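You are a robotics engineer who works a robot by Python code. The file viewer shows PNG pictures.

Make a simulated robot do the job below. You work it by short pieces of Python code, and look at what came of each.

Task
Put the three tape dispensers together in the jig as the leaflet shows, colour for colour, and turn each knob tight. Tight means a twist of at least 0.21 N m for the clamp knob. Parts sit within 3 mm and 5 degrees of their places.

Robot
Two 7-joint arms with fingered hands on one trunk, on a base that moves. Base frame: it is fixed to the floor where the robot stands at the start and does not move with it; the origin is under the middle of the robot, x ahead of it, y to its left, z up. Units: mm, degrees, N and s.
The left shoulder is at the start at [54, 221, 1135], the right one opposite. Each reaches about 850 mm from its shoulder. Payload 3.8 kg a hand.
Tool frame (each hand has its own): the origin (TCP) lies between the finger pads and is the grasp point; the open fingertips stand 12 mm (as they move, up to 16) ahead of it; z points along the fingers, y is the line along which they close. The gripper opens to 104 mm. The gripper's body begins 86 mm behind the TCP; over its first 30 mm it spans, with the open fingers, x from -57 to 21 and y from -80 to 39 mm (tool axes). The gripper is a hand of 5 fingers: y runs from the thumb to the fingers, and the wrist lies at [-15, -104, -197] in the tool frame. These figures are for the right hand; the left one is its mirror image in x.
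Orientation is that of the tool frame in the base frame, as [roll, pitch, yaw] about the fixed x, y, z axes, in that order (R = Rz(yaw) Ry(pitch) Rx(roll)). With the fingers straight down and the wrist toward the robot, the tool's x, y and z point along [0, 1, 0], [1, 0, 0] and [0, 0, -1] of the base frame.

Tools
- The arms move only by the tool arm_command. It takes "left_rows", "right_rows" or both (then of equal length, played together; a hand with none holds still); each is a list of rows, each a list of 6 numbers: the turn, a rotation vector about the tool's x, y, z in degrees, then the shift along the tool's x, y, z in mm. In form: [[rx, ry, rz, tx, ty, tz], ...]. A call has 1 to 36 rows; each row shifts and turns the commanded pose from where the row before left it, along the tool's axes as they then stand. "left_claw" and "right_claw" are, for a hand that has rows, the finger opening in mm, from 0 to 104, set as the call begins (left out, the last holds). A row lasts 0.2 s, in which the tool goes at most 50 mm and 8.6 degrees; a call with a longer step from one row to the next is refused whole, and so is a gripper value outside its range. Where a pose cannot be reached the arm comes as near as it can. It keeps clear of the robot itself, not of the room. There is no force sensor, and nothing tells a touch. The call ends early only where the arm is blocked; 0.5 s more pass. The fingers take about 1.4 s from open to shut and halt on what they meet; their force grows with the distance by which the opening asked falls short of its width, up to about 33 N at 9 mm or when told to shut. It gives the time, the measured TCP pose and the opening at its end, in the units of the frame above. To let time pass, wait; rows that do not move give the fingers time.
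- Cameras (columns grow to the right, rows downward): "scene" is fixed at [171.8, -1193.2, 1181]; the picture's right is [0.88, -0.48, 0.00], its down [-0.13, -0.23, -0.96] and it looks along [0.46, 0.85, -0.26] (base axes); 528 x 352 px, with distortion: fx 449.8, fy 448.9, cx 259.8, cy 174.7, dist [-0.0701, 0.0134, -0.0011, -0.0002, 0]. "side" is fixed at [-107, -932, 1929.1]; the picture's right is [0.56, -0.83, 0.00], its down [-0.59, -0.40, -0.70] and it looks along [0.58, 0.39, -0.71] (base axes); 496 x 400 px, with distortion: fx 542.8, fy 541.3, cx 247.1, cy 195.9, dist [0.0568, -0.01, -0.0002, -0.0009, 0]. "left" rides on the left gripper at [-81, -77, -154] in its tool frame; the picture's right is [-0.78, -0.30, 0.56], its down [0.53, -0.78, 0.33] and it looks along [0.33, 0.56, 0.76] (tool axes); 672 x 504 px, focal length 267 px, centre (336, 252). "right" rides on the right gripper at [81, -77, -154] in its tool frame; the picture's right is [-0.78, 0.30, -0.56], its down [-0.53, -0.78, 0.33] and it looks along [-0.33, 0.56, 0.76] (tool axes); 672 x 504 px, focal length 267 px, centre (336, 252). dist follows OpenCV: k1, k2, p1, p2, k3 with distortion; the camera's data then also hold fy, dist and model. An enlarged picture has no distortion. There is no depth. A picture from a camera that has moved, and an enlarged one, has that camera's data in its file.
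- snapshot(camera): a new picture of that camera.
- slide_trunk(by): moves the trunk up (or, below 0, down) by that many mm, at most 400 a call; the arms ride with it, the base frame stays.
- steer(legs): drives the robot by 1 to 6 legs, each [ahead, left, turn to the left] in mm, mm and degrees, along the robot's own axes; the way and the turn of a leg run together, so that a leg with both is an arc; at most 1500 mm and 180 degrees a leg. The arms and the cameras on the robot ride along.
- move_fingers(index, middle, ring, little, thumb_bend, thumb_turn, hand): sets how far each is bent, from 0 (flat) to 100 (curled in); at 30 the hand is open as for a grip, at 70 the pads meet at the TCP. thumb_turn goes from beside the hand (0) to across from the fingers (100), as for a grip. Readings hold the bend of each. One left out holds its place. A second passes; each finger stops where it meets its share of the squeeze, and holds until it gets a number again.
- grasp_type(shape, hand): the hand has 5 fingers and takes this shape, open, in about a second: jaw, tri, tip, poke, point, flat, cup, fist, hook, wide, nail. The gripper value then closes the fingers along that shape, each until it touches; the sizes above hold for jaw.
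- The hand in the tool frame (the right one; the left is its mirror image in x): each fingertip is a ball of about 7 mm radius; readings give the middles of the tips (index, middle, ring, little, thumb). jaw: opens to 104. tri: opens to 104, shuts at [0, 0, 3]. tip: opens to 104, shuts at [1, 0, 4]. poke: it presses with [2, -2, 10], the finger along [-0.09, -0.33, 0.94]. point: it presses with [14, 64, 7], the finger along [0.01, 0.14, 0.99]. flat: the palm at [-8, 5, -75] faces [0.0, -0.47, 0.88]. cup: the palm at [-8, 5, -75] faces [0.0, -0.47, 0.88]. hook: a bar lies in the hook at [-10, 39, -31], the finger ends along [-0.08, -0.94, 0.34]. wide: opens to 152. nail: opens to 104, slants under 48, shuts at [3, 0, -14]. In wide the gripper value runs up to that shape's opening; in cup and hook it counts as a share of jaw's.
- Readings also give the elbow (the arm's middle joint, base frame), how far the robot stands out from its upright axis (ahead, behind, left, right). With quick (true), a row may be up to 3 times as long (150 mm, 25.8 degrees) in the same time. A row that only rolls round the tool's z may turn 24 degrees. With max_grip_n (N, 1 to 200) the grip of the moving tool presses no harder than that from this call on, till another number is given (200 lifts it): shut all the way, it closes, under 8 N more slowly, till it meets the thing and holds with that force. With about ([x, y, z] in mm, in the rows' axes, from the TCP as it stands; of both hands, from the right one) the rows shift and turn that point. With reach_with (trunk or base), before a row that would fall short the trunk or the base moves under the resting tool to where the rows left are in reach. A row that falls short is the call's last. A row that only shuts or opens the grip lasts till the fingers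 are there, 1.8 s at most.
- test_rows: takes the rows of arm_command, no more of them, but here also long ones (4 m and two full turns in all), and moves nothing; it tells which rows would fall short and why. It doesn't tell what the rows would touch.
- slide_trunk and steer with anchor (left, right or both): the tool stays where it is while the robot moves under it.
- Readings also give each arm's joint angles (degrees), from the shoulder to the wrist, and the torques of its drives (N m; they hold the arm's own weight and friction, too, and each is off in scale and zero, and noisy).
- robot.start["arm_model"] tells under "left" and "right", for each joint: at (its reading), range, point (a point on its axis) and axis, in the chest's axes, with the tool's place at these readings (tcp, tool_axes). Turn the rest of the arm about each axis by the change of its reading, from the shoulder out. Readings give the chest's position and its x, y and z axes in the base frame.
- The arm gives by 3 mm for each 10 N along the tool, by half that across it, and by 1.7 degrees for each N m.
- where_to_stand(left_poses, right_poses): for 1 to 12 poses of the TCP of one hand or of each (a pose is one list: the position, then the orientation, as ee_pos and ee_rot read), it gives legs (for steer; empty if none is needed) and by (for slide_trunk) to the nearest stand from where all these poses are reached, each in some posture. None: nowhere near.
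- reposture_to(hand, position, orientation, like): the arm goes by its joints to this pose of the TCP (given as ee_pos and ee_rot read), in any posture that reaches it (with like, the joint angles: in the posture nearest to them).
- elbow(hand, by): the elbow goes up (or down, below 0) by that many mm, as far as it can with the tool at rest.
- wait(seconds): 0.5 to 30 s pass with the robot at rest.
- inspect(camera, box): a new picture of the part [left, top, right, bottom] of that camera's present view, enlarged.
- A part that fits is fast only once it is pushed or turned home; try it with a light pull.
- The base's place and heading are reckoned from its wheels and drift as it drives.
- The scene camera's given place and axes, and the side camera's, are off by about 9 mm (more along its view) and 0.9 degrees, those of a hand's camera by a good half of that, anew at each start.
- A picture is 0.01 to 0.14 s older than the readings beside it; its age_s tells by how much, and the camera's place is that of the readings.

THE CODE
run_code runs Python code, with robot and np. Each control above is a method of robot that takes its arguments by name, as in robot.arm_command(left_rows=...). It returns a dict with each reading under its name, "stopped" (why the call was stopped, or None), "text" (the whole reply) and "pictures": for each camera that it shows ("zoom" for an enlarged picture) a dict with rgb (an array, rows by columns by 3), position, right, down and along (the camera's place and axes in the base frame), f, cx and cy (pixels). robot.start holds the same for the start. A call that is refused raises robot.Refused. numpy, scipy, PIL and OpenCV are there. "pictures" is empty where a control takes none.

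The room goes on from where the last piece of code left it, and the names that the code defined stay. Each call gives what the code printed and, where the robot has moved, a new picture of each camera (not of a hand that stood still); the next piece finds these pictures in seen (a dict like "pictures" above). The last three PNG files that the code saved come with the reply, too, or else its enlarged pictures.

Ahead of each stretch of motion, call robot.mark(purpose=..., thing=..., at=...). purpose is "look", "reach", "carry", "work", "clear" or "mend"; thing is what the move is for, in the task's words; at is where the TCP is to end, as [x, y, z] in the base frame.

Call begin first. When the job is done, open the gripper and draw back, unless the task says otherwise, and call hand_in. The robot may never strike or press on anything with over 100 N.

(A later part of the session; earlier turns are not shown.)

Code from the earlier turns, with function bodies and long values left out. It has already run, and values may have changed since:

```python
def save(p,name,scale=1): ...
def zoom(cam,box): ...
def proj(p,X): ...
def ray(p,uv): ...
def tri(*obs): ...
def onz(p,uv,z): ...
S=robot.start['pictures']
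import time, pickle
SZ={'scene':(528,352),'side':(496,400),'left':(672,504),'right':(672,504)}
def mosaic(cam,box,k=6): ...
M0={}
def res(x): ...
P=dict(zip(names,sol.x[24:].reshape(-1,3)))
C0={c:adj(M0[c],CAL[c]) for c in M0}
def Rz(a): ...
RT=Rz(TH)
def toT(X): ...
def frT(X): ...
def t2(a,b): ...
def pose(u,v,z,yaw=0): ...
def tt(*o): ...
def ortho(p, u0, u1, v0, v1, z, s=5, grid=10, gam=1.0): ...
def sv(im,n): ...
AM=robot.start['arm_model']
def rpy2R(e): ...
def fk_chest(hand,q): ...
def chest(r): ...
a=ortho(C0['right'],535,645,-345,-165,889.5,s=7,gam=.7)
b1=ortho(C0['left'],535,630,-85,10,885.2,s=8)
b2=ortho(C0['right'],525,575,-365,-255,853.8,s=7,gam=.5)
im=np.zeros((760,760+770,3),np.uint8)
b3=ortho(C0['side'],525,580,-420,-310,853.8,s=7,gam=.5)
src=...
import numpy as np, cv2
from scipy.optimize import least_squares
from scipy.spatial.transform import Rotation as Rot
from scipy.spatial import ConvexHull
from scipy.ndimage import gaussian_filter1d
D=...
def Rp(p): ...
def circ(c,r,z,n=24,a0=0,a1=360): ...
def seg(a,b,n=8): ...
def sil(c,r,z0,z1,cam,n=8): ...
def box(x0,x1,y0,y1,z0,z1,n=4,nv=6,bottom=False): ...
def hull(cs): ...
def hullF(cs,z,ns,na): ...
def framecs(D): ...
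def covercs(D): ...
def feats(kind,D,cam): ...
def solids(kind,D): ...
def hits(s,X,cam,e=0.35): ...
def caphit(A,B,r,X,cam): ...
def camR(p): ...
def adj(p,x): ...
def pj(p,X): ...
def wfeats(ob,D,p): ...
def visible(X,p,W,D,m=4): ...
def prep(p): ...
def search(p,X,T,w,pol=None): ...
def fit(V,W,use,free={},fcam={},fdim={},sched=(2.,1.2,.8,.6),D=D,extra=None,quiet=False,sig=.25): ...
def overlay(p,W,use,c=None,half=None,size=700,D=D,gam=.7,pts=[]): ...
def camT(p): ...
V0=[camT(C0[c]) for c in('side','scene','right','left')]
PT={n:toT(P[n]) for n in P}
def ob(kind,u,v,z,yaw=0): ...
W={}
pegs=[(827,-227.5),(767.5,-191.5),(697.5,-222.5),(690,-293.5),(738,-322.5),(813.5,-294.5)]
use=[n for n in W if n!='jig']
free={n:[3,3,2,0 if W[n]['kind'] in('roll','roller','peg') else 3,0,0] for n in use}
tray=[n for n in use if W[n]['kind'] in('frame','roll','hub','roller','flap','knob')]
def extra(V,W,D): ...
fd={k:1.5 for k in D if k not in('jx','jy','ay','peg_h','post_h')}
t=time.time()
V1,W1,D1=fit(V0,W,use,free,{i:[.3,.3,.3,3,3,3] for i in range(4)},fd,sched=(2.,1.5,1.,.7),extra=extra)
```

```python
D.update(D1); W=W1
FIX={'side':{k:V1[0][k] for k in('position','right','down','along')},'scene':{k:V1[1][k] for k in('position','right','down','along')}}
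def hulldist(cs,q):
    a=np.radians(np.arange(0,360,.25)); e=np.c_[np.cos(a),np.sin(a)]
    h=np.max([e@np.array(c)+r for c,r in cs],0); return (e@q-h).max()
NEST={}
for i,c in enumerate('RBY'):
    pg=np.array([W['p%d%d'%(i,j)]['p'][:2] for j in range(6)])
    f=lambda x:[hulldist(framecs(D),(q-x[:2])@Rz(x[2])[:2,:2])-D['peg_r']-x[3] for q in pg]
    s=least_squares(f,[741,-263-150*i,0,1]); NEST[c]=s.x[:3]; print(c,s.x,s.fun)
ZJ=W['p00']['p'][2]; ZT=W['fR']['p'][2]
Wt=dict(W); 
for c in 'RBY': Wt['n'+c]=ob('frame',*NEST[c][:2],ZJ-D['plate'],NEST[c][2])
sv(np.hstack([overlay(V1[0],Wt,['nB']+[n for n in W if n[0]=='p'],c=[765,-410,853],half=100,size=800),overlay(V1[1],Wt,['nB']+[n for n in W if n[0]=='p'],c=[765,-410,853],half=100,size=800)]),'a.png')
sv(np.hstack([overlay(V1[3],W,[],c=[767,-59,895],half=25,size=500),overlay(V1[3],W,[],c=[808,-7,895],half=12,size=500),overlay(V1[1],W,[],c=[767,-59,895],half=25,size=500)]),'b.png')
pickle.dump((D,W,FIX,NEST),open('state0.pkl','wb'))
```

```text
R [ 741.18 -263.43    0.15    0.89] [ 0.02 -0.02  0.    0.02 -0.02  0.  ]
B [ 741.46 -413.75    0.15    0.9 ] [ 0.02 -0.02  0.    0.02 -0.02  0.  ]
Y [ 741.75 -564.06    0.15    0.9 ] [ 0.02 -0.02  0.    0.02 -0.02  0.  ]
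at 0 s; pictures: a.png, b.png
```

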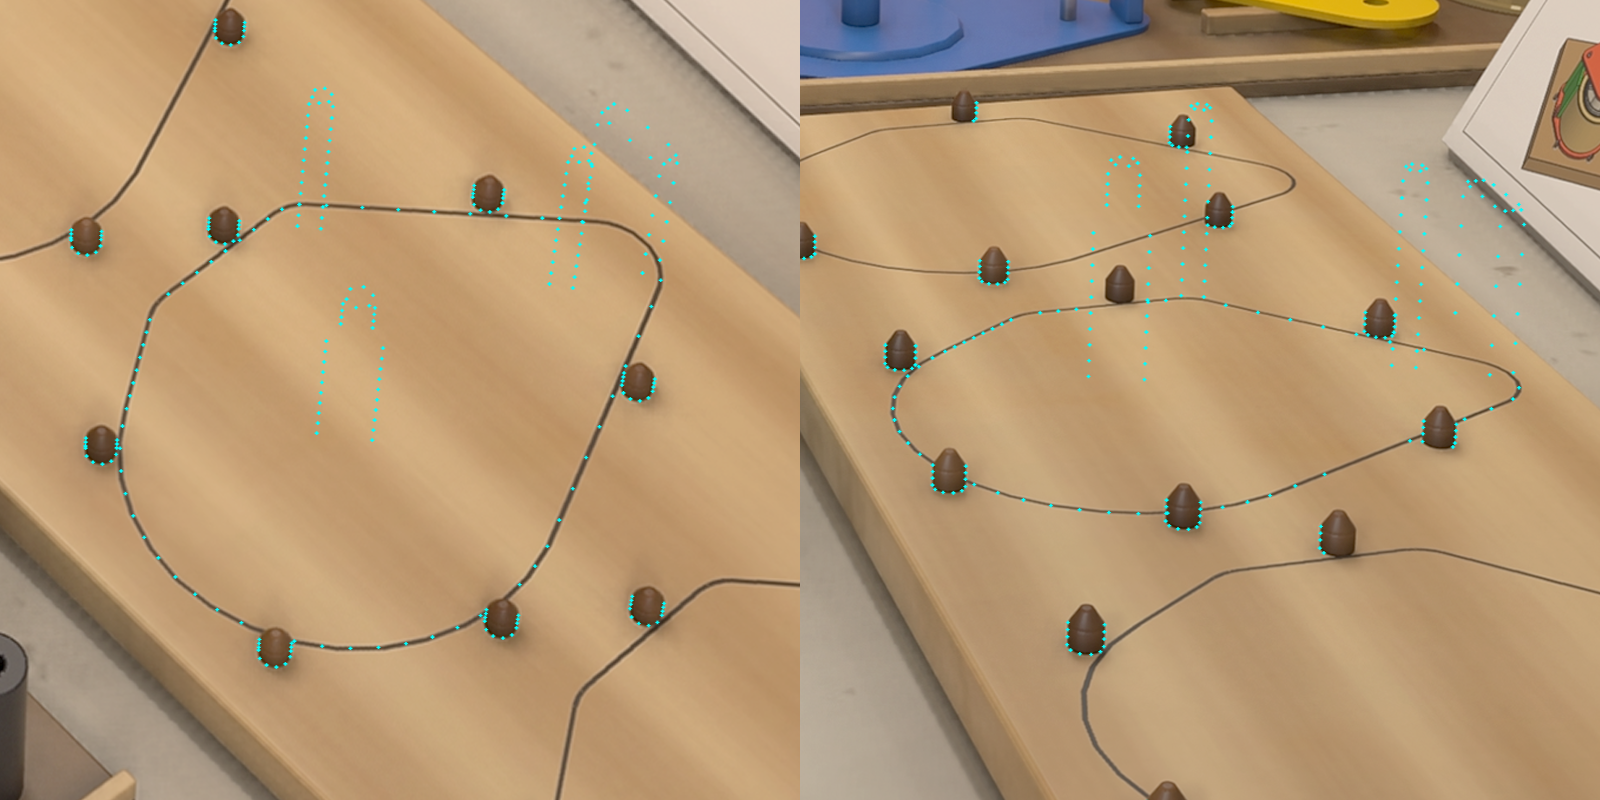

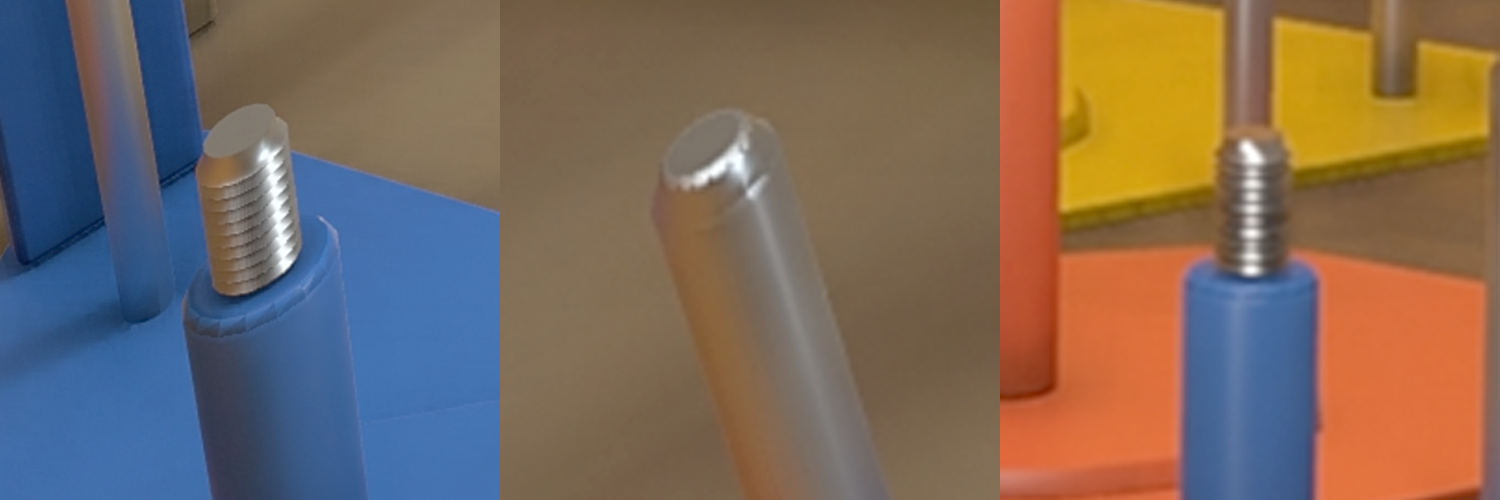

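```python
src2=r'''
def SE(R,p): M=np.eye(4); M[:3,:3]=R; M[:3,3]=p; return M
def inv(M): return SE(M[:3,:3].T,-M[:3,:3].T@M[:3,3])
def ap(M,X): return np.array(X,float)@M[:3,:3].T+M[:3,3]
def x2M(x): return SE(Rot.from_rotvec(np.radians(x[:3])).as_matrix(),x[3:6])
def M2x(M): return np.r_[np.degrees(Rot.from_matrix(M[:3,:3]).as_rotvec()),M[:3,3]]
def camM(p): U,_,Vt=np.linalg.svd(camR(p)); return SE(U@Vt,p['position'])
def setcam(p,M):
    q=dict(p); q['position']=M[:3,3].copy(); q['right'],q['down'],q['along']=M[:3,:3].T; return q
def eeM(r,h='left'): return SE(rpy2R(r[h+'_ee_rot']),r[h+'_ee_pos'])
RD=np.array([[0,1,0],[1,0,0],[0,0,-1.]])
def TP(u,v,z,psi=0,tu=0,tv=0): return SE(Rp([0,0,0,psi,tu,tv])@RD,[u,v,z])
def obM(o): return SE(Rp(o['p']),o['p'][:3])
def M2p(M):
    R=M[:3,:3]; z=R[:,2]; ax=np.cross([0,0,1],z); s=np.linalg.norm(ax); rv=ax/(s+1e-12)*np.arctan2(s,z[2])
    Ry=Rot.from_rotvec(rv).as_matrix().T@R
    return np.r_[M[:3,3],np.degrees(np.arctan2(Ry[1,0],Ry[0,0])),np.degrees(rv[:2])]
def tp(M): return M2p(SE(M[:3,:3]@RD.T,M[:3,3]))
def tool(r=None): return G@eeM(r or RS['r'])
def mkrows(M0,way,vmax=40,wmax=7.5,blend=25,vend=None,acc=14):
    """smooth path through the poses in way (world), corners rounded"""
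    Ms=[M0]+list(way); P=[];Q=[]
    from scipy.spatial.transform import Slerp
    Rs=[Rot.from_matrix(M[:3,:3]) for M in Ms]
    for i in range(len(Ms)-1):
        L=np.linalg.norm(Ms[i+1][:3,3]-Ms[i][:3,3]); A=np.degrees((Rs[i].inv()*Rs[i+1]).magnitude())
        n=max(1,int(np.ceil(max(L,A*vmax/wmax)/.5))); t=(np.arange(n)+1)/n
        P.append(Ms[i][:3,3]+np.outer(t,Ms[i+1][:3,3]-Ms[i][:3,3]))
        Q.append((Rs[0].inv()*Slerp([0,1],Rot.concatenate([Rs[i],Rs[i+1]]))(t)).as_quat())
    P=np.vstack([M0[:3,3][None]]+P); Q=np.vstack([[[0,0,0,1.]]]+Q)
    for i in range(1,len(Q)):
        if Q[i]@Q[i-1]<0: Q[i]*=-1
    N=len(P); k=int(blend/.5)
    if k and len(way)>1:
        def sm(A):
            c=np.vstack([np.zeros((1,A.shape[1])),np.cumsum(A,0)]); i=np.arange(N); w=np.minimum(k,np.minimum(i,N-1-i))
            return (c[i+w+1]-c[i-w])/(2*w+1)[:,None]
        P=sm(P);Q=sm(Q)
    S=(N-1)*.5; vend=vend or acc*.6
    for n in range(1,200):
        i=np.arange(n); v=np.minimum(vmax,np.minimum(acc*(i+.7),vend+acc*(n-1-i)))
        if v.sum()>=S: break
    s=np.cumsum(v)/v.sum()*(N-1); rows=[]; Mp=M0
    for a in s:
        p=np.array([np.interp(a,np.arange(N),P[:,j]) for j in range(3)]); q=np.array([np.interp(a,np.arange(N),Q[:,j]) for j in range(4)])
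        M=SE((Rs[0]*Rot.from_quat(q)).as_matrix(),p); rows.append([round(float(x),3) for x in M2x(inv(Mp)@M)]); Mp=M
    return rows
def show(r=None):
    r=r or RS['r']; print('t %.1f'%r['time_s'],'stopped',r['stopped'],'tool',tp(tool(r)),'gap',r['left_finger_gap'],'elbow',ap(G,r['left_elbow']),'q',r['left_joint angles'])
def do(r):
    RS['r']=r; LOG.append({k:v for k,v in r.items() if k!='pictures'}); show(r); return r
def mark(purpose,thing,M): robot.mark(purpose=purpose,thing=thing,at=[round(float(x),1) for x in (inv(G)@M)[:3,3]])
def go(way,claw=None,test=True,kw={},**k):
    rows=mkrows(tool(),way,**k)
    assert len(rows)<=36,len(rows)
    if test:
        t=robot.test_rows(left_rows=rows)['text']
        if 'every row is in reach' not in t: raise Exception(t)
    a=dict(left_rows=rows,**kw)
    if claw is not None: a['left_claw']=claw
    return do(robot.arm_command(**a))
def claw(w,n=None,rows=1):
    a=dict(left_rows=[[0]*6]*rows,left_claw=w)
    if n: a['max_grip_n']=n
    return do(robot.arm_command(**a))
def caps(r,h='left',Mt=None):
    M=Mt if Mt is not None else G@eeM(r,h); s=1 if h=='left' else -1; C=[]
    tips=np.array(r[h+'_fingertips']); f=lambda x:ap(M,x)
    for i in range(4):
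        x=s*(-10+19*i); t=tips[i]; kn=np.array([x,28,-78.]); d=t-kn; L=np.linalg.norm(d); nn=np.array([0,d[2],-d[1]])/L
        mid=kn+.55*d+nn*np.sqrt(max(46**2-(L/2)**2,25))
        C+=[(f(t),f(mid),8.5),(f(mid),f(kn),11),(f(kn),f([x*.8,-40,-125]),20)]
    t=tips[4]; tb=np.array([0,-45,-95.]); C+=[(f(t),f((t+tb)/2+[0,-8,0]),9),(f((t+tb)/2+[0,-8,0]),f(tb),18)]
    C+=[(f([s*15,-50,-130]),f([s*15,-104,-197]),48),(f([s*15,-104,-197]),ap(G,r[h+'_elbow']),35)]
    return C
def views(c,half,cams=('left','scene','side'),k=6):
    """sharp pictures round the world point c, with cameras in world axes"""
    V=[]; r=RS['r']; Cp=caps(r)+caps(r,'right'); hc=(tool()@HN@H)[:3,3]
    for cam in cams:
        Wd,Ht=SZ[cam]; f={'left':266.9,'scene':449.8,'side':542.8}[cam]; cc={'left':(336,252),'scene':(259.8,174.7),'side':(247.1,195.9)}[cam]
        p0=dict(FIX[cam]) if cam in FIX else setcam({},tool()@HN@H); p0.update(f=f,cx=cc[0],cy=cc[1])
        hh=np.broadcast_to(half,3); uv=pj(p0,np.array(c)+np.array([[a,b,d] for a in(-1,1) for b in(-1,1) for d in(-1,1)])*hh)
        lo=np.clip(uv.min(0),0,[Wd,Ht]); hi=np.clip(uv.max(0),0,[Wd,Ht]); kk=k[cam] if isinstance(k,dict) else k
        if (hi-lo).min()<5: continue
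        mid=(lo+hi)/2; sz=np.maximum(hi-lo,np.array([Wd,Ht])/kk*.89)
        m=mosaic(cam,list(mid-sz/2)+list(mid+sz/2),kk)
        if cam in FIX: m.update(FIX[cam]); m['caps']=Cp+[(hc,hc+[0,0,1.],35)]
        else: m['given']=camM(m); m=setcam(m,G@m['given']@H); m['caps']=Cp; m['r']={k:v for k,v in r.items() if k!='pictures'}
        V.append(m)
    return V
'''
open('mot.py','w').write(src2); exec(src2)
RS={'r':robot.start}; LOG=[]
G=SE(RT.T,[0,0,0])
HN=inv(eeM(robot.start))@camM(S['left']); print(HN)
H=inv(G@camM(M0['left']))@camM(V1[3]); print(M2x(H))
HR=inv(G@camM(M0['right']))@camM(V1[2]); print(M2x(HR))
tl=ap(tool(),robot.start['left_fingertips']); tr=ap(G@eeM(robot.start,'right'),robot.start['right_fingertips'])
Wb={'l%d'%i:ob('ball',*t) for i,t in enumerate(tl)}; Wb.update({'r%d'%i:ob('ball',*t) for i,t in enumerate(tr)})
L=[n for n in Wb if n[0]=='l'];Rr=[n for n in Wb if n[0]=='r']
sv(np.vstack([np.hstack([overlay(V1[3],Wb,L,c=tl[1],half=30,size=520),overlay(V1[3],Wb,L,c=tl[4],half=20,size=520),overlay(V1[0],Wb,L,c=tl[1],half=35,size=520)]),
 np.hstack([overlay(V1[2],Wb,Rr,c=tr[1],half=30,size=520),overlay(V1[1],Wb,Rr,c=tr[1],half=35,size=520),overlay(V1[0],Wb,Rr,c=tr[4],half=25,size=520)])]),'a.png')
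```

```text
[[  -0.78    0.53    0.34  -82.53]
 [  -0.29   -0.78    0.55  -77.16]
 [   0.56    0.33    0.76 -155.2 ]
 [   0.      0.      0.      1.  ]]
[-0.19 -0.24  0.17 -2.93  0.63  0.72]
[-0.28  0.02 -0.64  2.94 -1.   -0.36]
at 0 s; pictures: a.png
```

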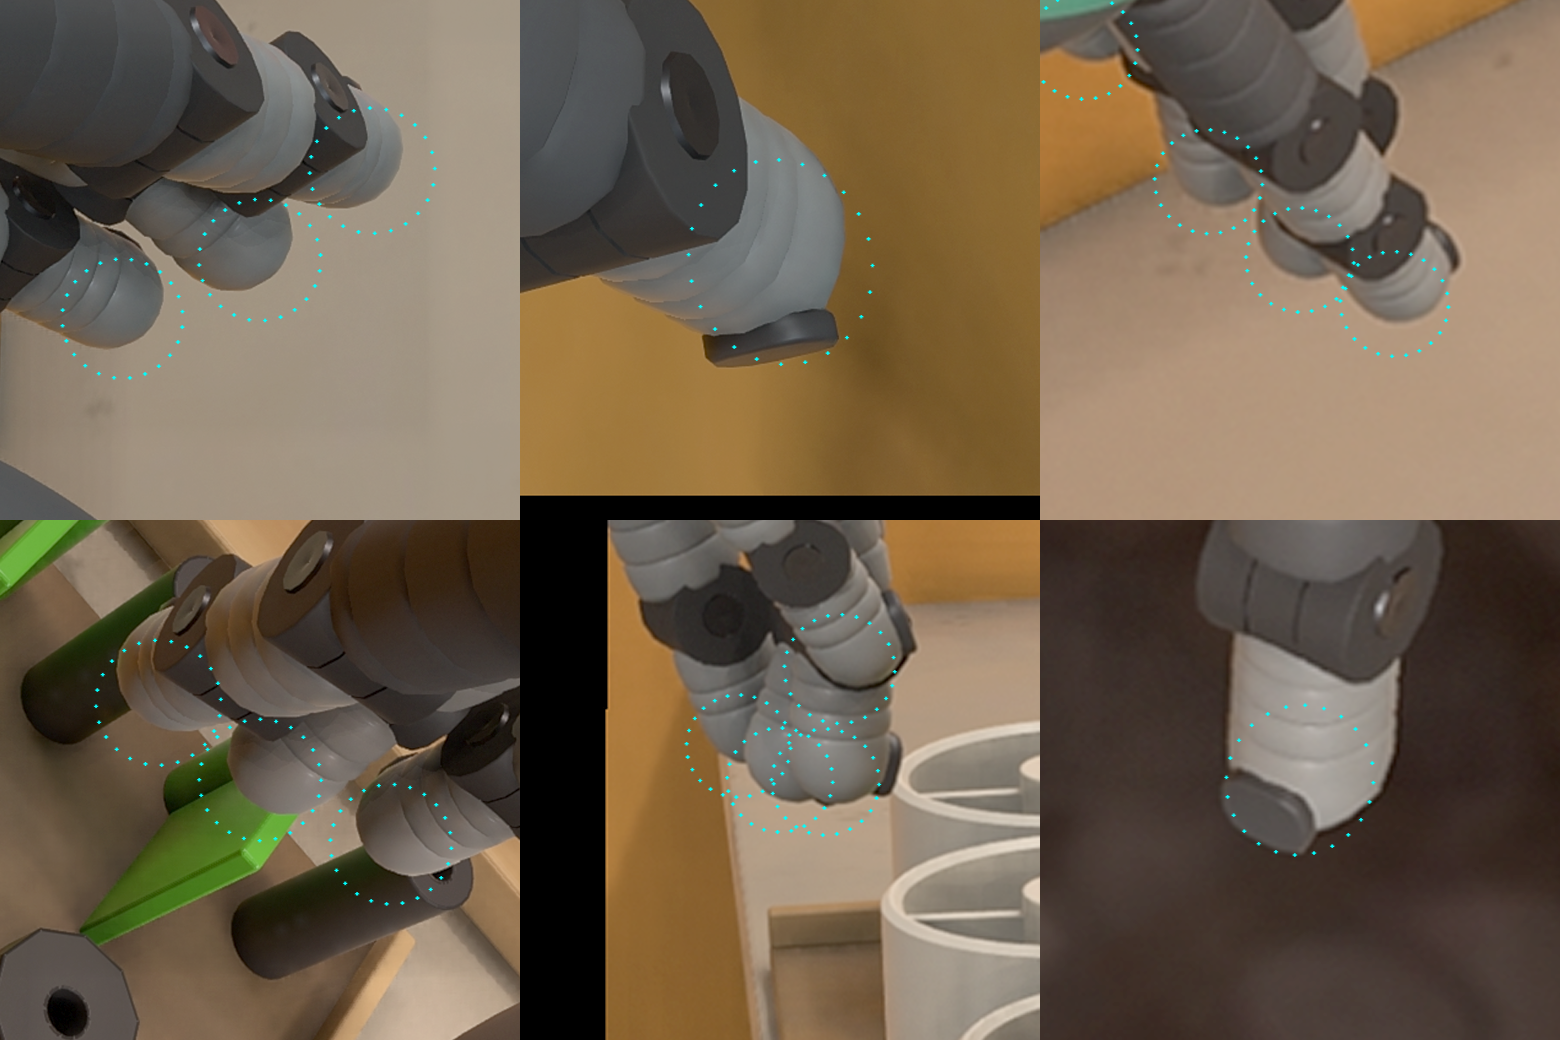

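```python
cp,cR=chest(robot.start)
out=[]
for h in('right','left'):
    p,R,pts=fk_chest(h,robot.start[h+'_joint angles']); wr=ap(G,cp+cR@pts[5]); ax=G[:3,:3]@cR@np.array(AM[h]['axis'][5]); print(h,cp+cR@p,robot.start[h+'_ee_pos'],wr,ax)
    Vw=views(wr,45,cams=('scene','side'))
    out.append(np.hstack([overlay(v,{},[],c=wr,half=70,size=600,gam=.5,pts=[wr+ax*s for s in(0,20,40,50,60)]) for v in Vw]))
sv(np.vstack(out),'a.png')
```

```text
right [ 337.33 -476.18  979.95] [338.3, -476.0, 979.3] [ 361.41 -406.42 1177.25] [ 0.25 -0.97 -0.02]
left [494.53 -36.77 980.  ] [495.9, -36.5, 979.9] [ 380.74   87.98 1177.33] [-0.15 -0.94 -0.31]
at 0 s; pictures: a.png
```

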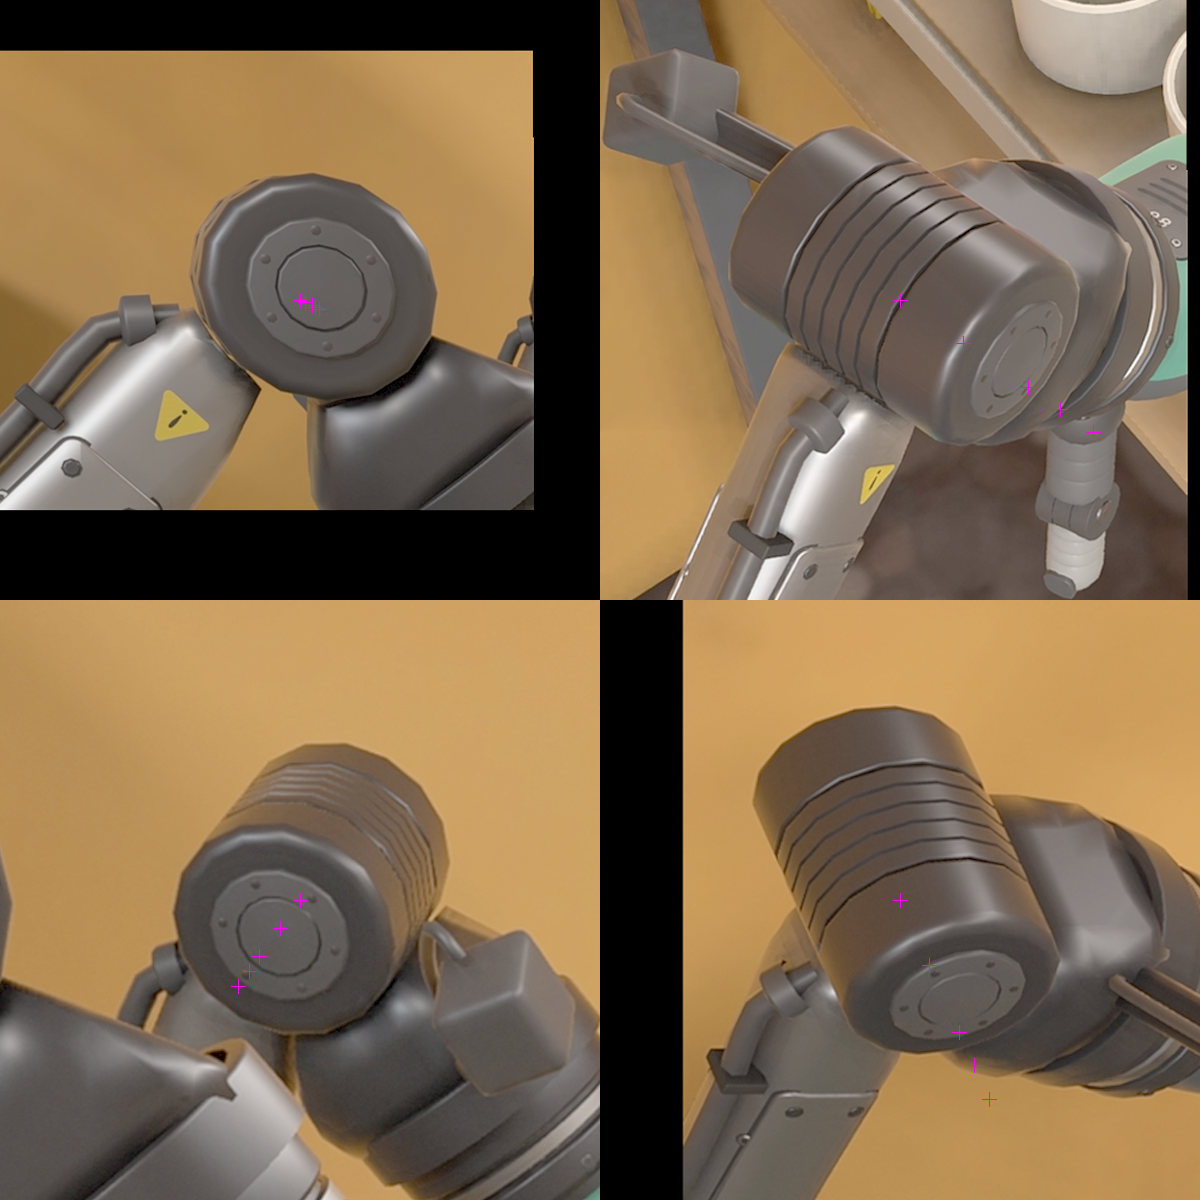

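```python
def unov(p,c,half,size,xy):
    uv=pj(p,np.array(c,float))[0]; h=half*p['f']/((np.array(c)-p['position'])@p['along']); return uv-h+np.array(xy)*2*h/size
WR={}
for h,pp in (('right',((321,288),(415,361))),('left',((279,336),(359,396)))):
    p,R,pts=fk_chest(h,robot.start[h+'_joint angles']); wr=ap(G,cp+cR@pts[5]); ax=G[:3,:3]@cR@np.array(AM[h]['axis'][5])
    X,e=tri((V1[1],unov(V1[1],wr,70,600,pp[0])),(V1[0],unov(V1[0],wr,70,600,pp[1]))); d=X-wr; print(h,d,e,'along',d@ax,'perp',d-ax*(d@ax)); WR[h]=(wr,ax,X)
Wb2={n:dict(o,p=o['p']+[2,0.5,4.3,0,0,0]) for n,o in Wb.items()}
sv(np.vstack([np.hstack([overlay(V1[3],Wb2,L,c=tl[1],half=30,size=520),overlay(V1[3],Wb2,L,c=tl[4],half=20,size=520),overlay(V1[0],Wb2,L,c=tl[1],half=35,size=520)]),
 np.hstack([overlay(V1[2],Wb2,Rr,c=tr[1],half=30,size=520),overlay(V1[1],Wb2,Rr,c=tr[1],half=35,size=520),overlay(V1[0],Wb2,Rr,c=tr[4],half=25,size=520)])]),'a.png')
```

```text
right [ 10.83 -33.04   2.72] [0.3, 0.3] along 34.62403868894538 perp [2.2  0.48 3.56]
left [ -2.04 -31.37  -7.75] [0.1, 0.1] along 32.16782723058459 perp [ 2.81 -1.15  2.14]
at 0 s; pictures: a.png
```

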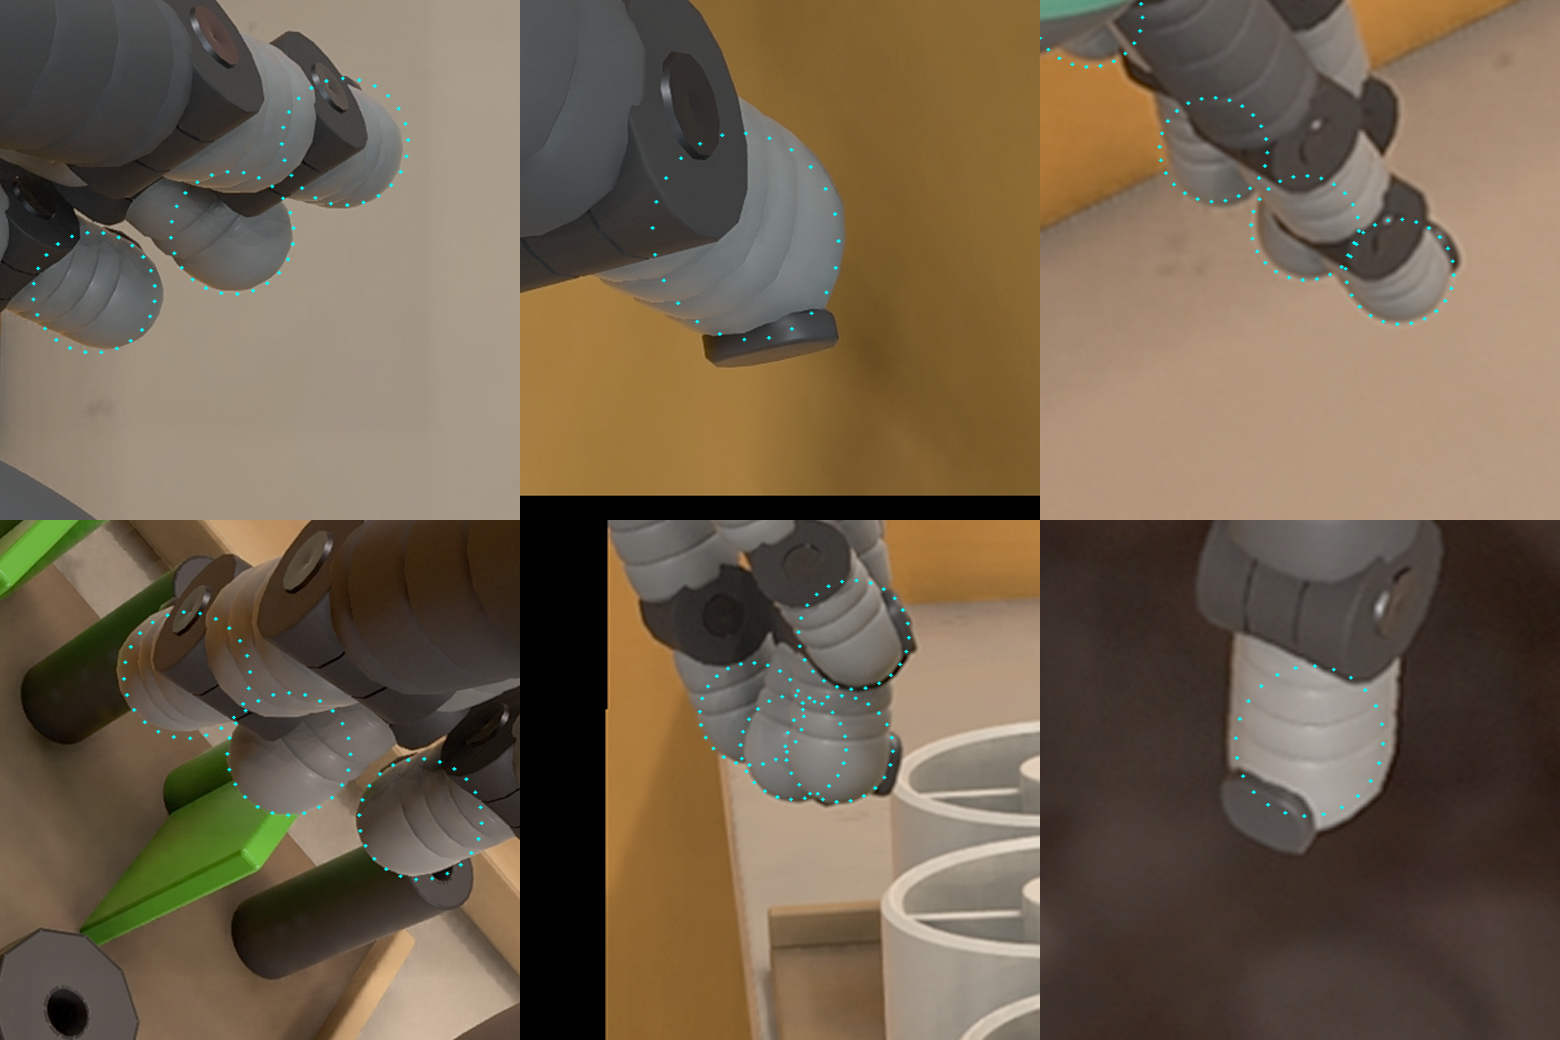

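```python
G=SE(RT.T,[2,0.5,4.0])
CT=inv(G@eeM(robot.start))@camM(V1[3]); HN=inv(eeM(robot.start))@camM(M0['left']); H=inv(HN)@CT; print(M2x(H))
def basepose(r=None):
    r=r or RS['r']; x,y,h=r['robot x, y, heading']; M=G@SE(Rz(h),[x,y,0]); return np.array([M[0,3],M[1,3],np.degrees(np.arctan2(M[1,0],M[0,0]))])
def leg(u,v,h):
    b=basepose(); d=np.array([u-b[0],v-b[1]])@Rz(b[2])[:2,:2]; th=np.radians(h-b[2])
    if abs(th)<1e-3: return [float(d[0]),float(d[1]),0.]
    Vm=np.array([[np.sin(th),-(1-np.cos(th))],[1-np.cos(th),np.sin(th)]])/th
    a=np.linalg.solve(Vm,d); return [round(float(a[0]),1),round(float(a[1]),1),round(float(h-b[2]),1)]
print(basepose()); lg=leg(144,-330,-20); print(lg)
mark('reach','red frame',TP(*W['fR']['p'][:2],880,-2.4))
r=do(robot.steer(legs=[lg])); print(r['text']); print(basepose())
```

```text
[-0.19 -0.24  0.17 -0.16  3.61  2.66]
[ 4.14 -0.75 16.26]
[153.1, -330.0, -36.3]
t 3.0 stopped None tool [ 599.58 -524.97  983.5   -19.54   -0.     -0.  ] gap 103.7 elbow [ 425.98 -275.19  932.  ] q [47.3, -12.6, -34.4, 106.9, -10.6, -114.9, 30.7]
time_s: 3.0
left_ee_pos: [426.5, -671.8, 979.5]
left_ee_rot: [180.0, 0.0, 54.2]
left_finger_gap: 103.7
left_shape: jaw
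left_bend: [30.0, 30.0, 30.0, 30.0, 30.0, 97.0]
left_fingertips: [[-7.2, 58.0, 3.1], [10.6, 58.0, 4.2], [28.3, 59.7, 0.2], [43.5, 56.8, -18.6], [-0.2, -59.2, 3.0]]
left_joint angles: [47.3, -12.6, -34.4, 106.9, -10.6, -114.9, 30.7]
left_joint torques: [11.62, -5.75, 2.38, 4.72, -0.32, 0.59, -0.1]
left_elbow: [329.8, -383.4, 928.0]
right_ee_pos: [40.7, -937.4, 981.3]
right_ee_rot: [180.0, 0.0, 54.4]
right_finger_gap: 103.9
right_shape: jaw
right_bend: [30.0, 30.0, 30.0, 30.0, 30.0, 97.0]
right_fingertips: [[5.3, 58.2, 3.3], [-10.7, 58.7, 4.2], [-27.8, 59.4, 0.3], [-42.9, 57.0, -18.9], [0.0, -58.9, 2.1]]
right_joint angles: [-16.9, 46.3, 62.1, 127.8, 70.9, -95.6, -2.3]
right_joint torques: [3.01, 10.52, 5.91, 2.24, 0.12, 0.75, 0.04]
right_elbow: [-231.4, -712.7, 964.2]
trunk travel left (down, up): [-214.0, 242.0]
robot x, y, heading: [47.5, -347.1, -35.7]
stands out: [572.0, 383.0, 342.0, 538.0]
chest position: [57.2, -361.1, 1141.3]
chest axes: [[0.8022, -0.5769, -0.1538], [0.5838, 0.8119, -0.0004], [0.1251, -0.0895, 0.9881]]
[ 144.81 -319.41  -19.44]
at 3 s; pictures: scene, right, left, side
```

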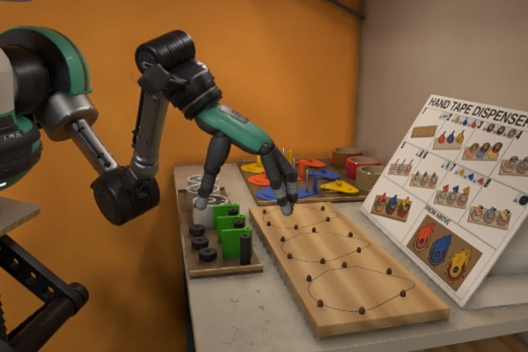

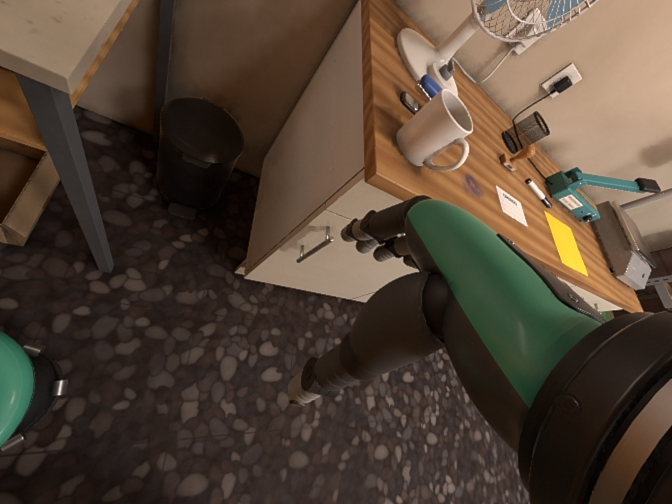

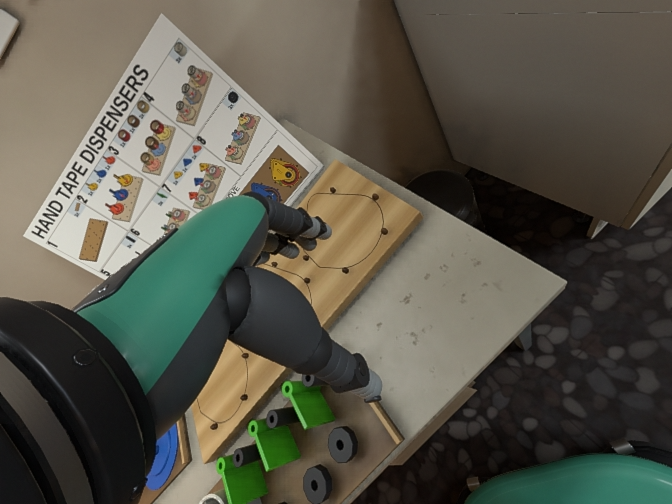

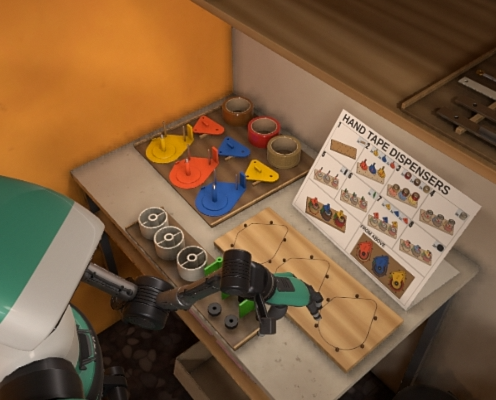

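```python
def locate(v,use=None,sched=(3,2,1,.6),sd=(.5,3),quiet=False,upd=True):
    global G
    use=use or [n for n in W if n not in SKIP]
    V,_,_=fit([v],W,use,fcam={0:[sd[0]]*3+[sd[1]]*3},sched=sched,quiet=quiet)
    v2=V[0]; Tw=camM(v2)@inv(CT); Gn=Tw@inv(eeM(v['r']))
    print('tool seen',tp(Tw),'minus read',tp(Tw)-tp(G@eeM(v['r'])))
    LOC.append((camM(v2),v['given'],eeM(v['r']),v['r']['robot x, y, heading'],v['r']['left_joint angles']))
    if upd: G=Gn
    return v2
SKIP={'jig'}; LOC=[]
Vv=views([700,-450,860],[150,190,20],cams=('left',),k=3); v=Vv[0]; print(v['rgb'].shape)
print(M2x(inv(HN)@inv(eeM(RS['r']))@v['given']))
sv(overlay(v,W,list(W),size=1300),'a.png')
```

```text
(1074, 1002, 3)
[ 0.06  0.01  0.16  0.67 -0.61  0.82]
at 3 s; pictures: a.png
```

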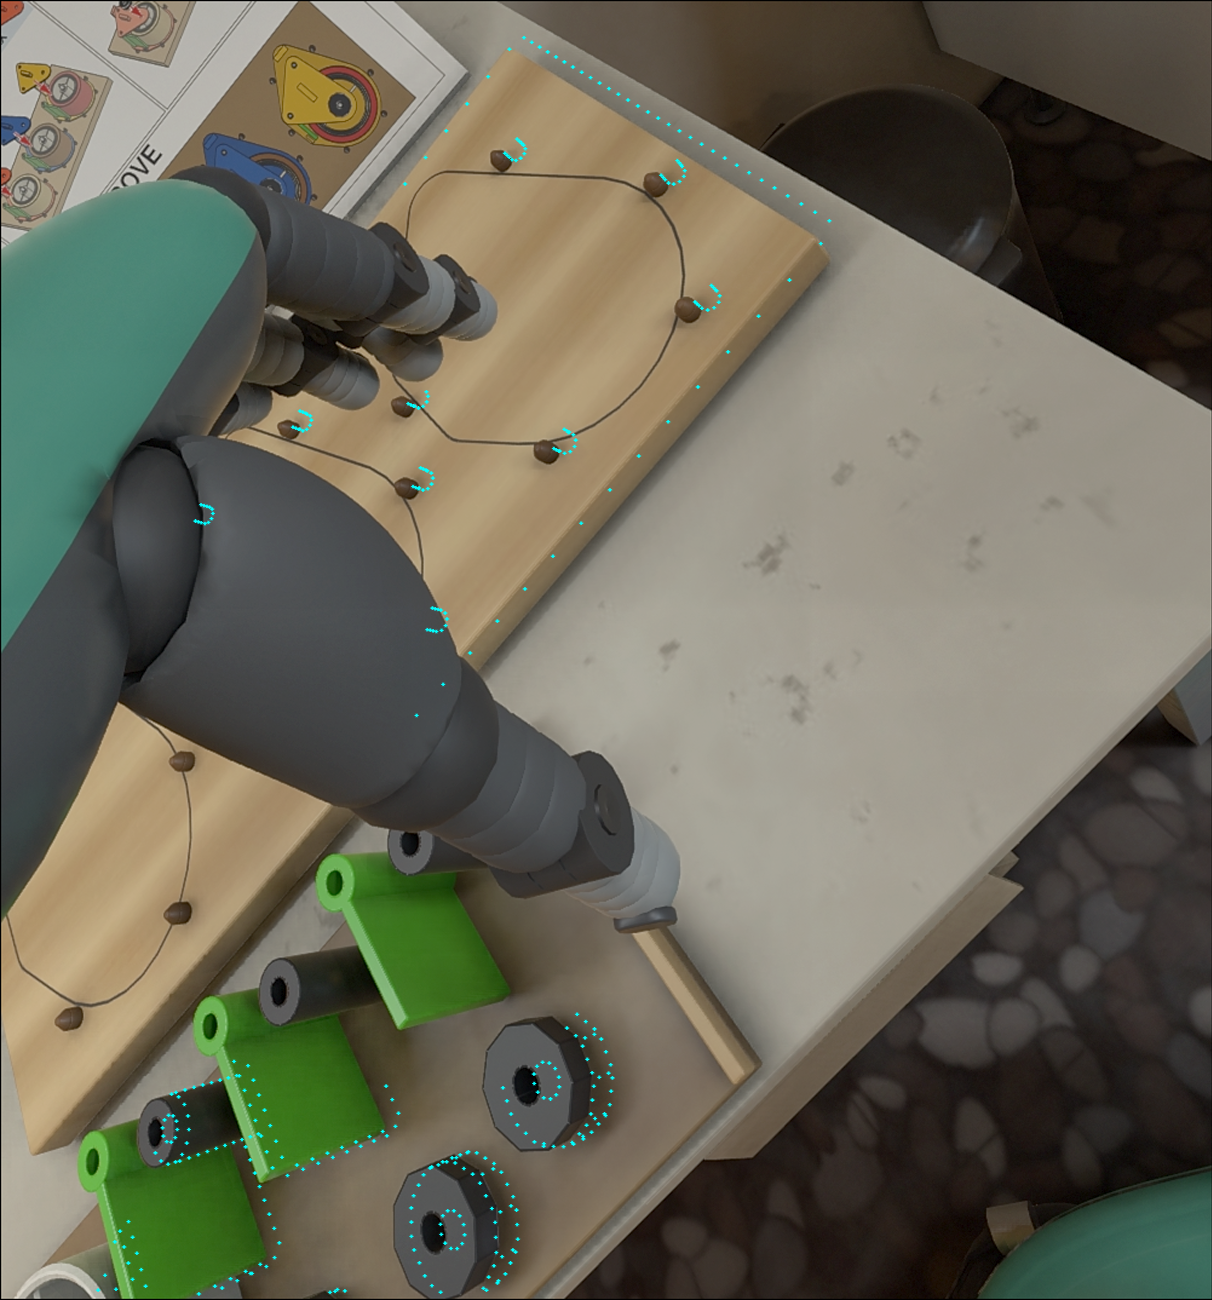

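```python
def caps(r,h='left',Mt=None,own=False):
    M=Mt if Mt is not None else G@eeM(r,h); s=1 if h=='left' else -1; C=[]
    tips=np.array(r[h+'_fingertips']); f=lambda x:ap(M,x)
    for i in range(4):
        x=s*(-12+19*i); t=tips[i]; kn=np.array([x,22,-72.]); d=t-kn; L=np.linalg.norm(d); nn=np.array([0,d[2],-d[1]])/L
        mid=kn+.55*d+nn*np.sqrt(max(44**2-(L/2)**2,25))
        C+=[(f(t),f(mid),8),(f(mid),f(kn),10.5),(f(kn),f([x*.8,-45,-135]),16)]
    t=tips[4]; tb=np.array([-2*s,-42,-80.]); m=(t+tb)/2+[0,-5,0]; C+=[(f(t),f(m),9),(f(m*.7+tb*.3),f(tb),17)]
    if not own: C+=[(f([s*15,-50,-140]),f([s*15,-104,-197]),45),(f([s*15,-104,-197]),ap(G,r[h+'_elbow']),32)]
    return C
def views(c,half,cams=('left','scene','side'),k=6):
    V=[]; r=RS['r']; Cp=caps(r); hc=(tool()@CT)[:3,3]
    for cam in cams:
        Wd,Ht=SZ[cam]; f={'left':266.9,'scene':449.8,'side':542.8}[cam]; cc={'left':(336,252),'scene':(259.8,174.7),'side':(247.1,195.9)}[cam]
        p0=dict(FIX[cam]) if cam in FIX else setcam({},tool()@CT); p0.update(f=f,cx=cc[0],cy=cc[1])
        hh=np.broadcast_to(half,3); uv=pj(p0,np.array(c)+np.array([[a,b,d] for a in(-1,1) for b in(-1,1) for d in(-1,1)])*hh)
        lo=np.clip(uv.min(0),0,[Wd,Ht]); hi=np.clip(uv.max(0),0,[Wd,Ht]); kk=k[cam] if isinstance(k,dict) else k
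        if (hi-lo).min()<5: continue
        mid=(lo+hi)/2; sz=np.maximum(hi-lo,np.array([Wd,Ht])/kk*.89)
        m=mosaic(cam,list(mid-sz/2)+list(mid+sz/2),kk)
        if cam in FIX: m.update(FIX[cam]); m['caps']=Cp+[(hc,hc+[0,0,1.],22)]
        else: m['given']=camM(m); m=setcam(m,tool()@CT); m['caps']=caps(r,own=True); m['r']={k:v for k,v in r.items() if k!='pictures'}
        V.append(m)
    return V
def coarse(v,rng=16,use=None):
    use=use or [n for n in W if n not in SKIP]
    F=[wfeats(W[n],D,v) for n in use]; X=np.vstack([f[0] for f in F]); T=np.vstack([f[1] for f in F]); ok=visible(X,v,W,D,30); X=X[ok];T=T[ok]
    g=cv2.GaussianBlur(prep(v),(0,0),v['f']/400); gx=cv2.Sobel(g,-1,1,0); gy=cv2.Sobel(g,-1,0,1)
    uv=pj(v,X); t=pj(v,X+.2*T)-uv; t/=np.linalg.norm(t,axis=1)[:,None]; c=v['position']; best=[]
    for th in np.arange(-2,2.01,.4):
        Xr=(X-c)@Rz(-th).T+c
        for du in np.arange(-rng,rng+.1,1.):
            for dv in np.arange(-rng,rng+.1,1.):
                q=pj(v,Xr-np.array([du,dv,0])@Rz(-th).T).astype(int); i=np.clip(q[:,1],0,g.shape[0]-1); j=np.clip(q[:,0],0,g.shape[1]-1)
                best.append((np.sqrt(np.linalg.norm(-gx[i,j]*t[:,1:]+gy[i,j]*t[:,:1],axis=1)).mean(),du,dv,th))
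    best.sort(reverse=True); print('coarse',np.round(best[0],2),'median score',round(best[len(best)//2][0],2)); _,du,dv,th=best[0]
    Md=SE(Rz(th),c+[du,dv,0]-Rz(th)@c); v2=setcam(v,Md@camM(v)); v2['caps']=[(ap(Md,a),ap(Md,b),r) for a,b,r in v['caps']]; return v2
v=setcam(v,tool()@CT); v['caps']=caps(RS['r'],own=True)
v2=coarse(v); v3=locate(v2,sched=(1.5,1,.6))
print(basepose(),M2p(G))
sv(overlay(v3,W,list(W),size=1300),'a.png')
```

```text
coarse [ 9.97 -2.   -8.   -0.  ] median score 3.6
 view 0 left n 538 inl 0.83 med 0.10
  cam 0 [ 0.03  0.05  0.1  -0.01  0.05 -0.36] sd [0.05 0.06 0.03 0.37 0.35 0.16]
tool seen [ 597.32 -533.11  983.71  -19.64    0.02    0.04] minus read [-2.26 -8.14  0.21 -0.1   0.02  0.04]
[ 142.29 -326.41  -19.54] [ 0.07 -6.25  4.76 16.16  0.02  0.04]
at 3 s; pictures: a.png
```

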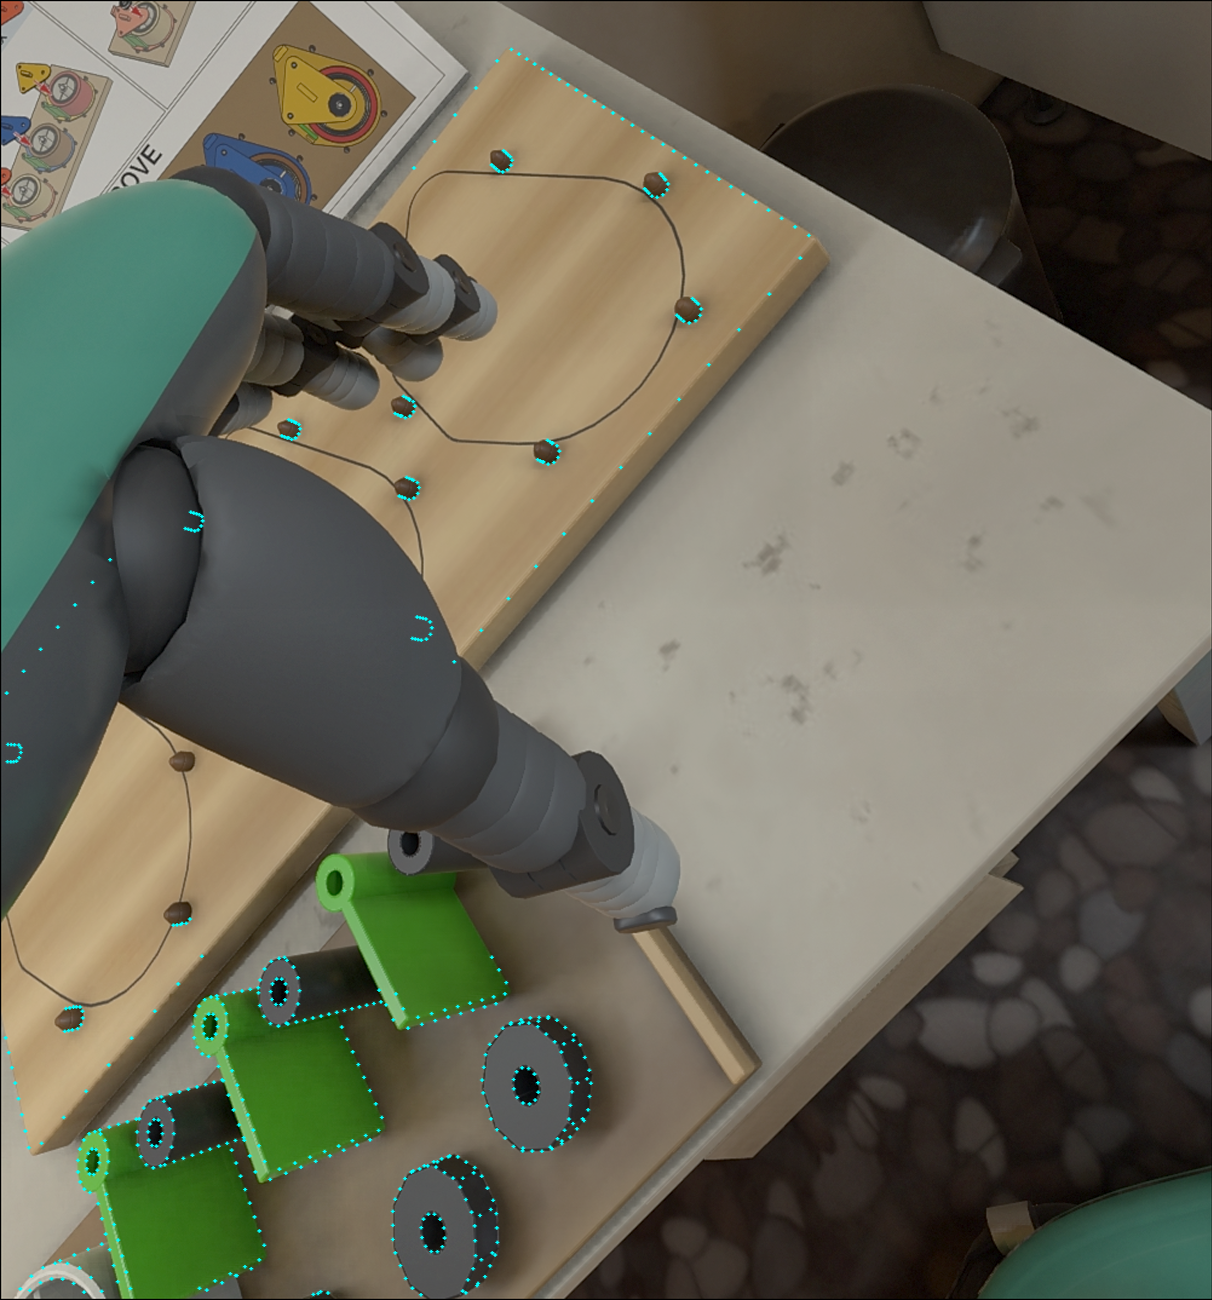

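```python
r=do(robot.grasp_type(shape='tri',hand='left')); print(r['left_fingertips'],r['left_bend'])
f=W['fR']['p']
mark('reach','red frame',TP(f[0],f[1],880,f[3]))
r=go([TP(720,-100,975,-6),TP(f[0],f[1]-10,965,f[3]),TP(f[0],f[1],930,f[3])],claw=40,blend=40)
print(r['left_fingertips'],r['left_bend'],r['chest position'])
```

```text
t 3.9 stopped None tool [ 597.14 -533.58  983.71  -19.64    0.02    0.04] gap 102.2 elbow [ 423.47 -285.38  932.9 ] q [47.3, -12.6, -34.4, 106.9, -10.6, -114.9, 30.8]
[[-8.5, 57.6, 2.6], [8.8, 59.0, 4.3], [24.8, -6.9, -53.6], [36.1, -9.3, -55.1], [-0.2, -59.2, 3.0]] [31.0, 30.0, 93.0, 92.0, 30.0, 97.0]
t 8.3 stopped None tool [771.37  77.69 932.2   -2.54   0.13   0.33] gap 39.1 elbow [462.97 -66.33 933.65] q [41.9, 23.3, 47.0, 94.0, 10.9, -101.8, -31.1]
[[-7.8, 26.6, 3.9], [7.9, 27.0, 4.0], [25.0, -7.0, -54.7], [36.1, -8.2, -60.5], [0.1, -27.7, 3.6]] [55.0, 54.0, 95.0, 96.0, 55.0, 100.0] [57.2, -361.4, 1141.1]
at 8 s; pictures: scene, left, side
```

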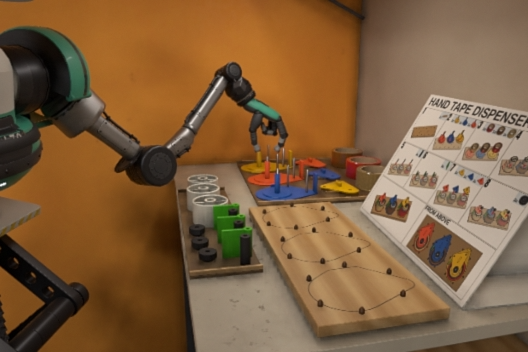

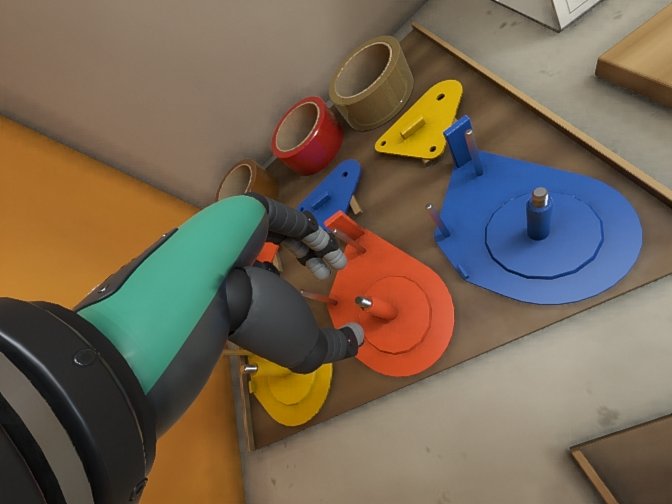

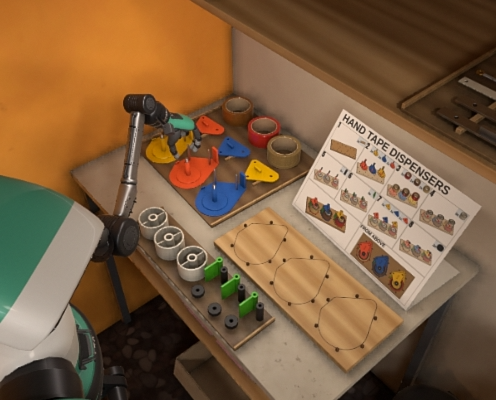

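```python
print(M2x(inv(eeM(RS['r']))@camM(seen['left'])),M2x(HN))
Vv=views([830,40,860],[130,130,20],cams=('left',),k=4); v=locate(Vv[0])
tips=ap(tool(),RS['r']['left_fingertips']); Wb={'l%d'%i:ob('ball',*t) for i,t in enumerate(tips)}
Vs=views(tool()[:3,3],30,cams=('scene','side'))
a=overlay(v,W,list(W),size=900); b=overlay(dict(v,caps=[]),Wb,list(Wb),c=tool()[:3,3],half=45,size=600)
sv(a,'a.png'); sv(np.hstack([b]+[overlay(dict(x,caps=[]),Wb,list(Wb),c=tool()[:3,3]+[0,0,20],half=60,size=600) for x in Vs]),'b.png')
```

```text
[ -38.85  -38.51 -143.7   -83.31  -76.82 -154.05] [ -38.61  -38.33 -143.82  -82.53  -77.16 -155.2 ]
 view 0 left n 840 inl 0.86 med 0.09
  cam 0 [ 0.18 -0.06  0.   -0.56  0.57  1.4 ] sd [0.02 0.03 0.02 0.16 0.15 0.08]
tool seen [772.47  78.72 931.47  -2.63   0.12   0.17] minus read [ 1.1   1.03 -0.72 -0.09 -0.01 -0.17]
at 8 s; pictures: a.png, b.png
```

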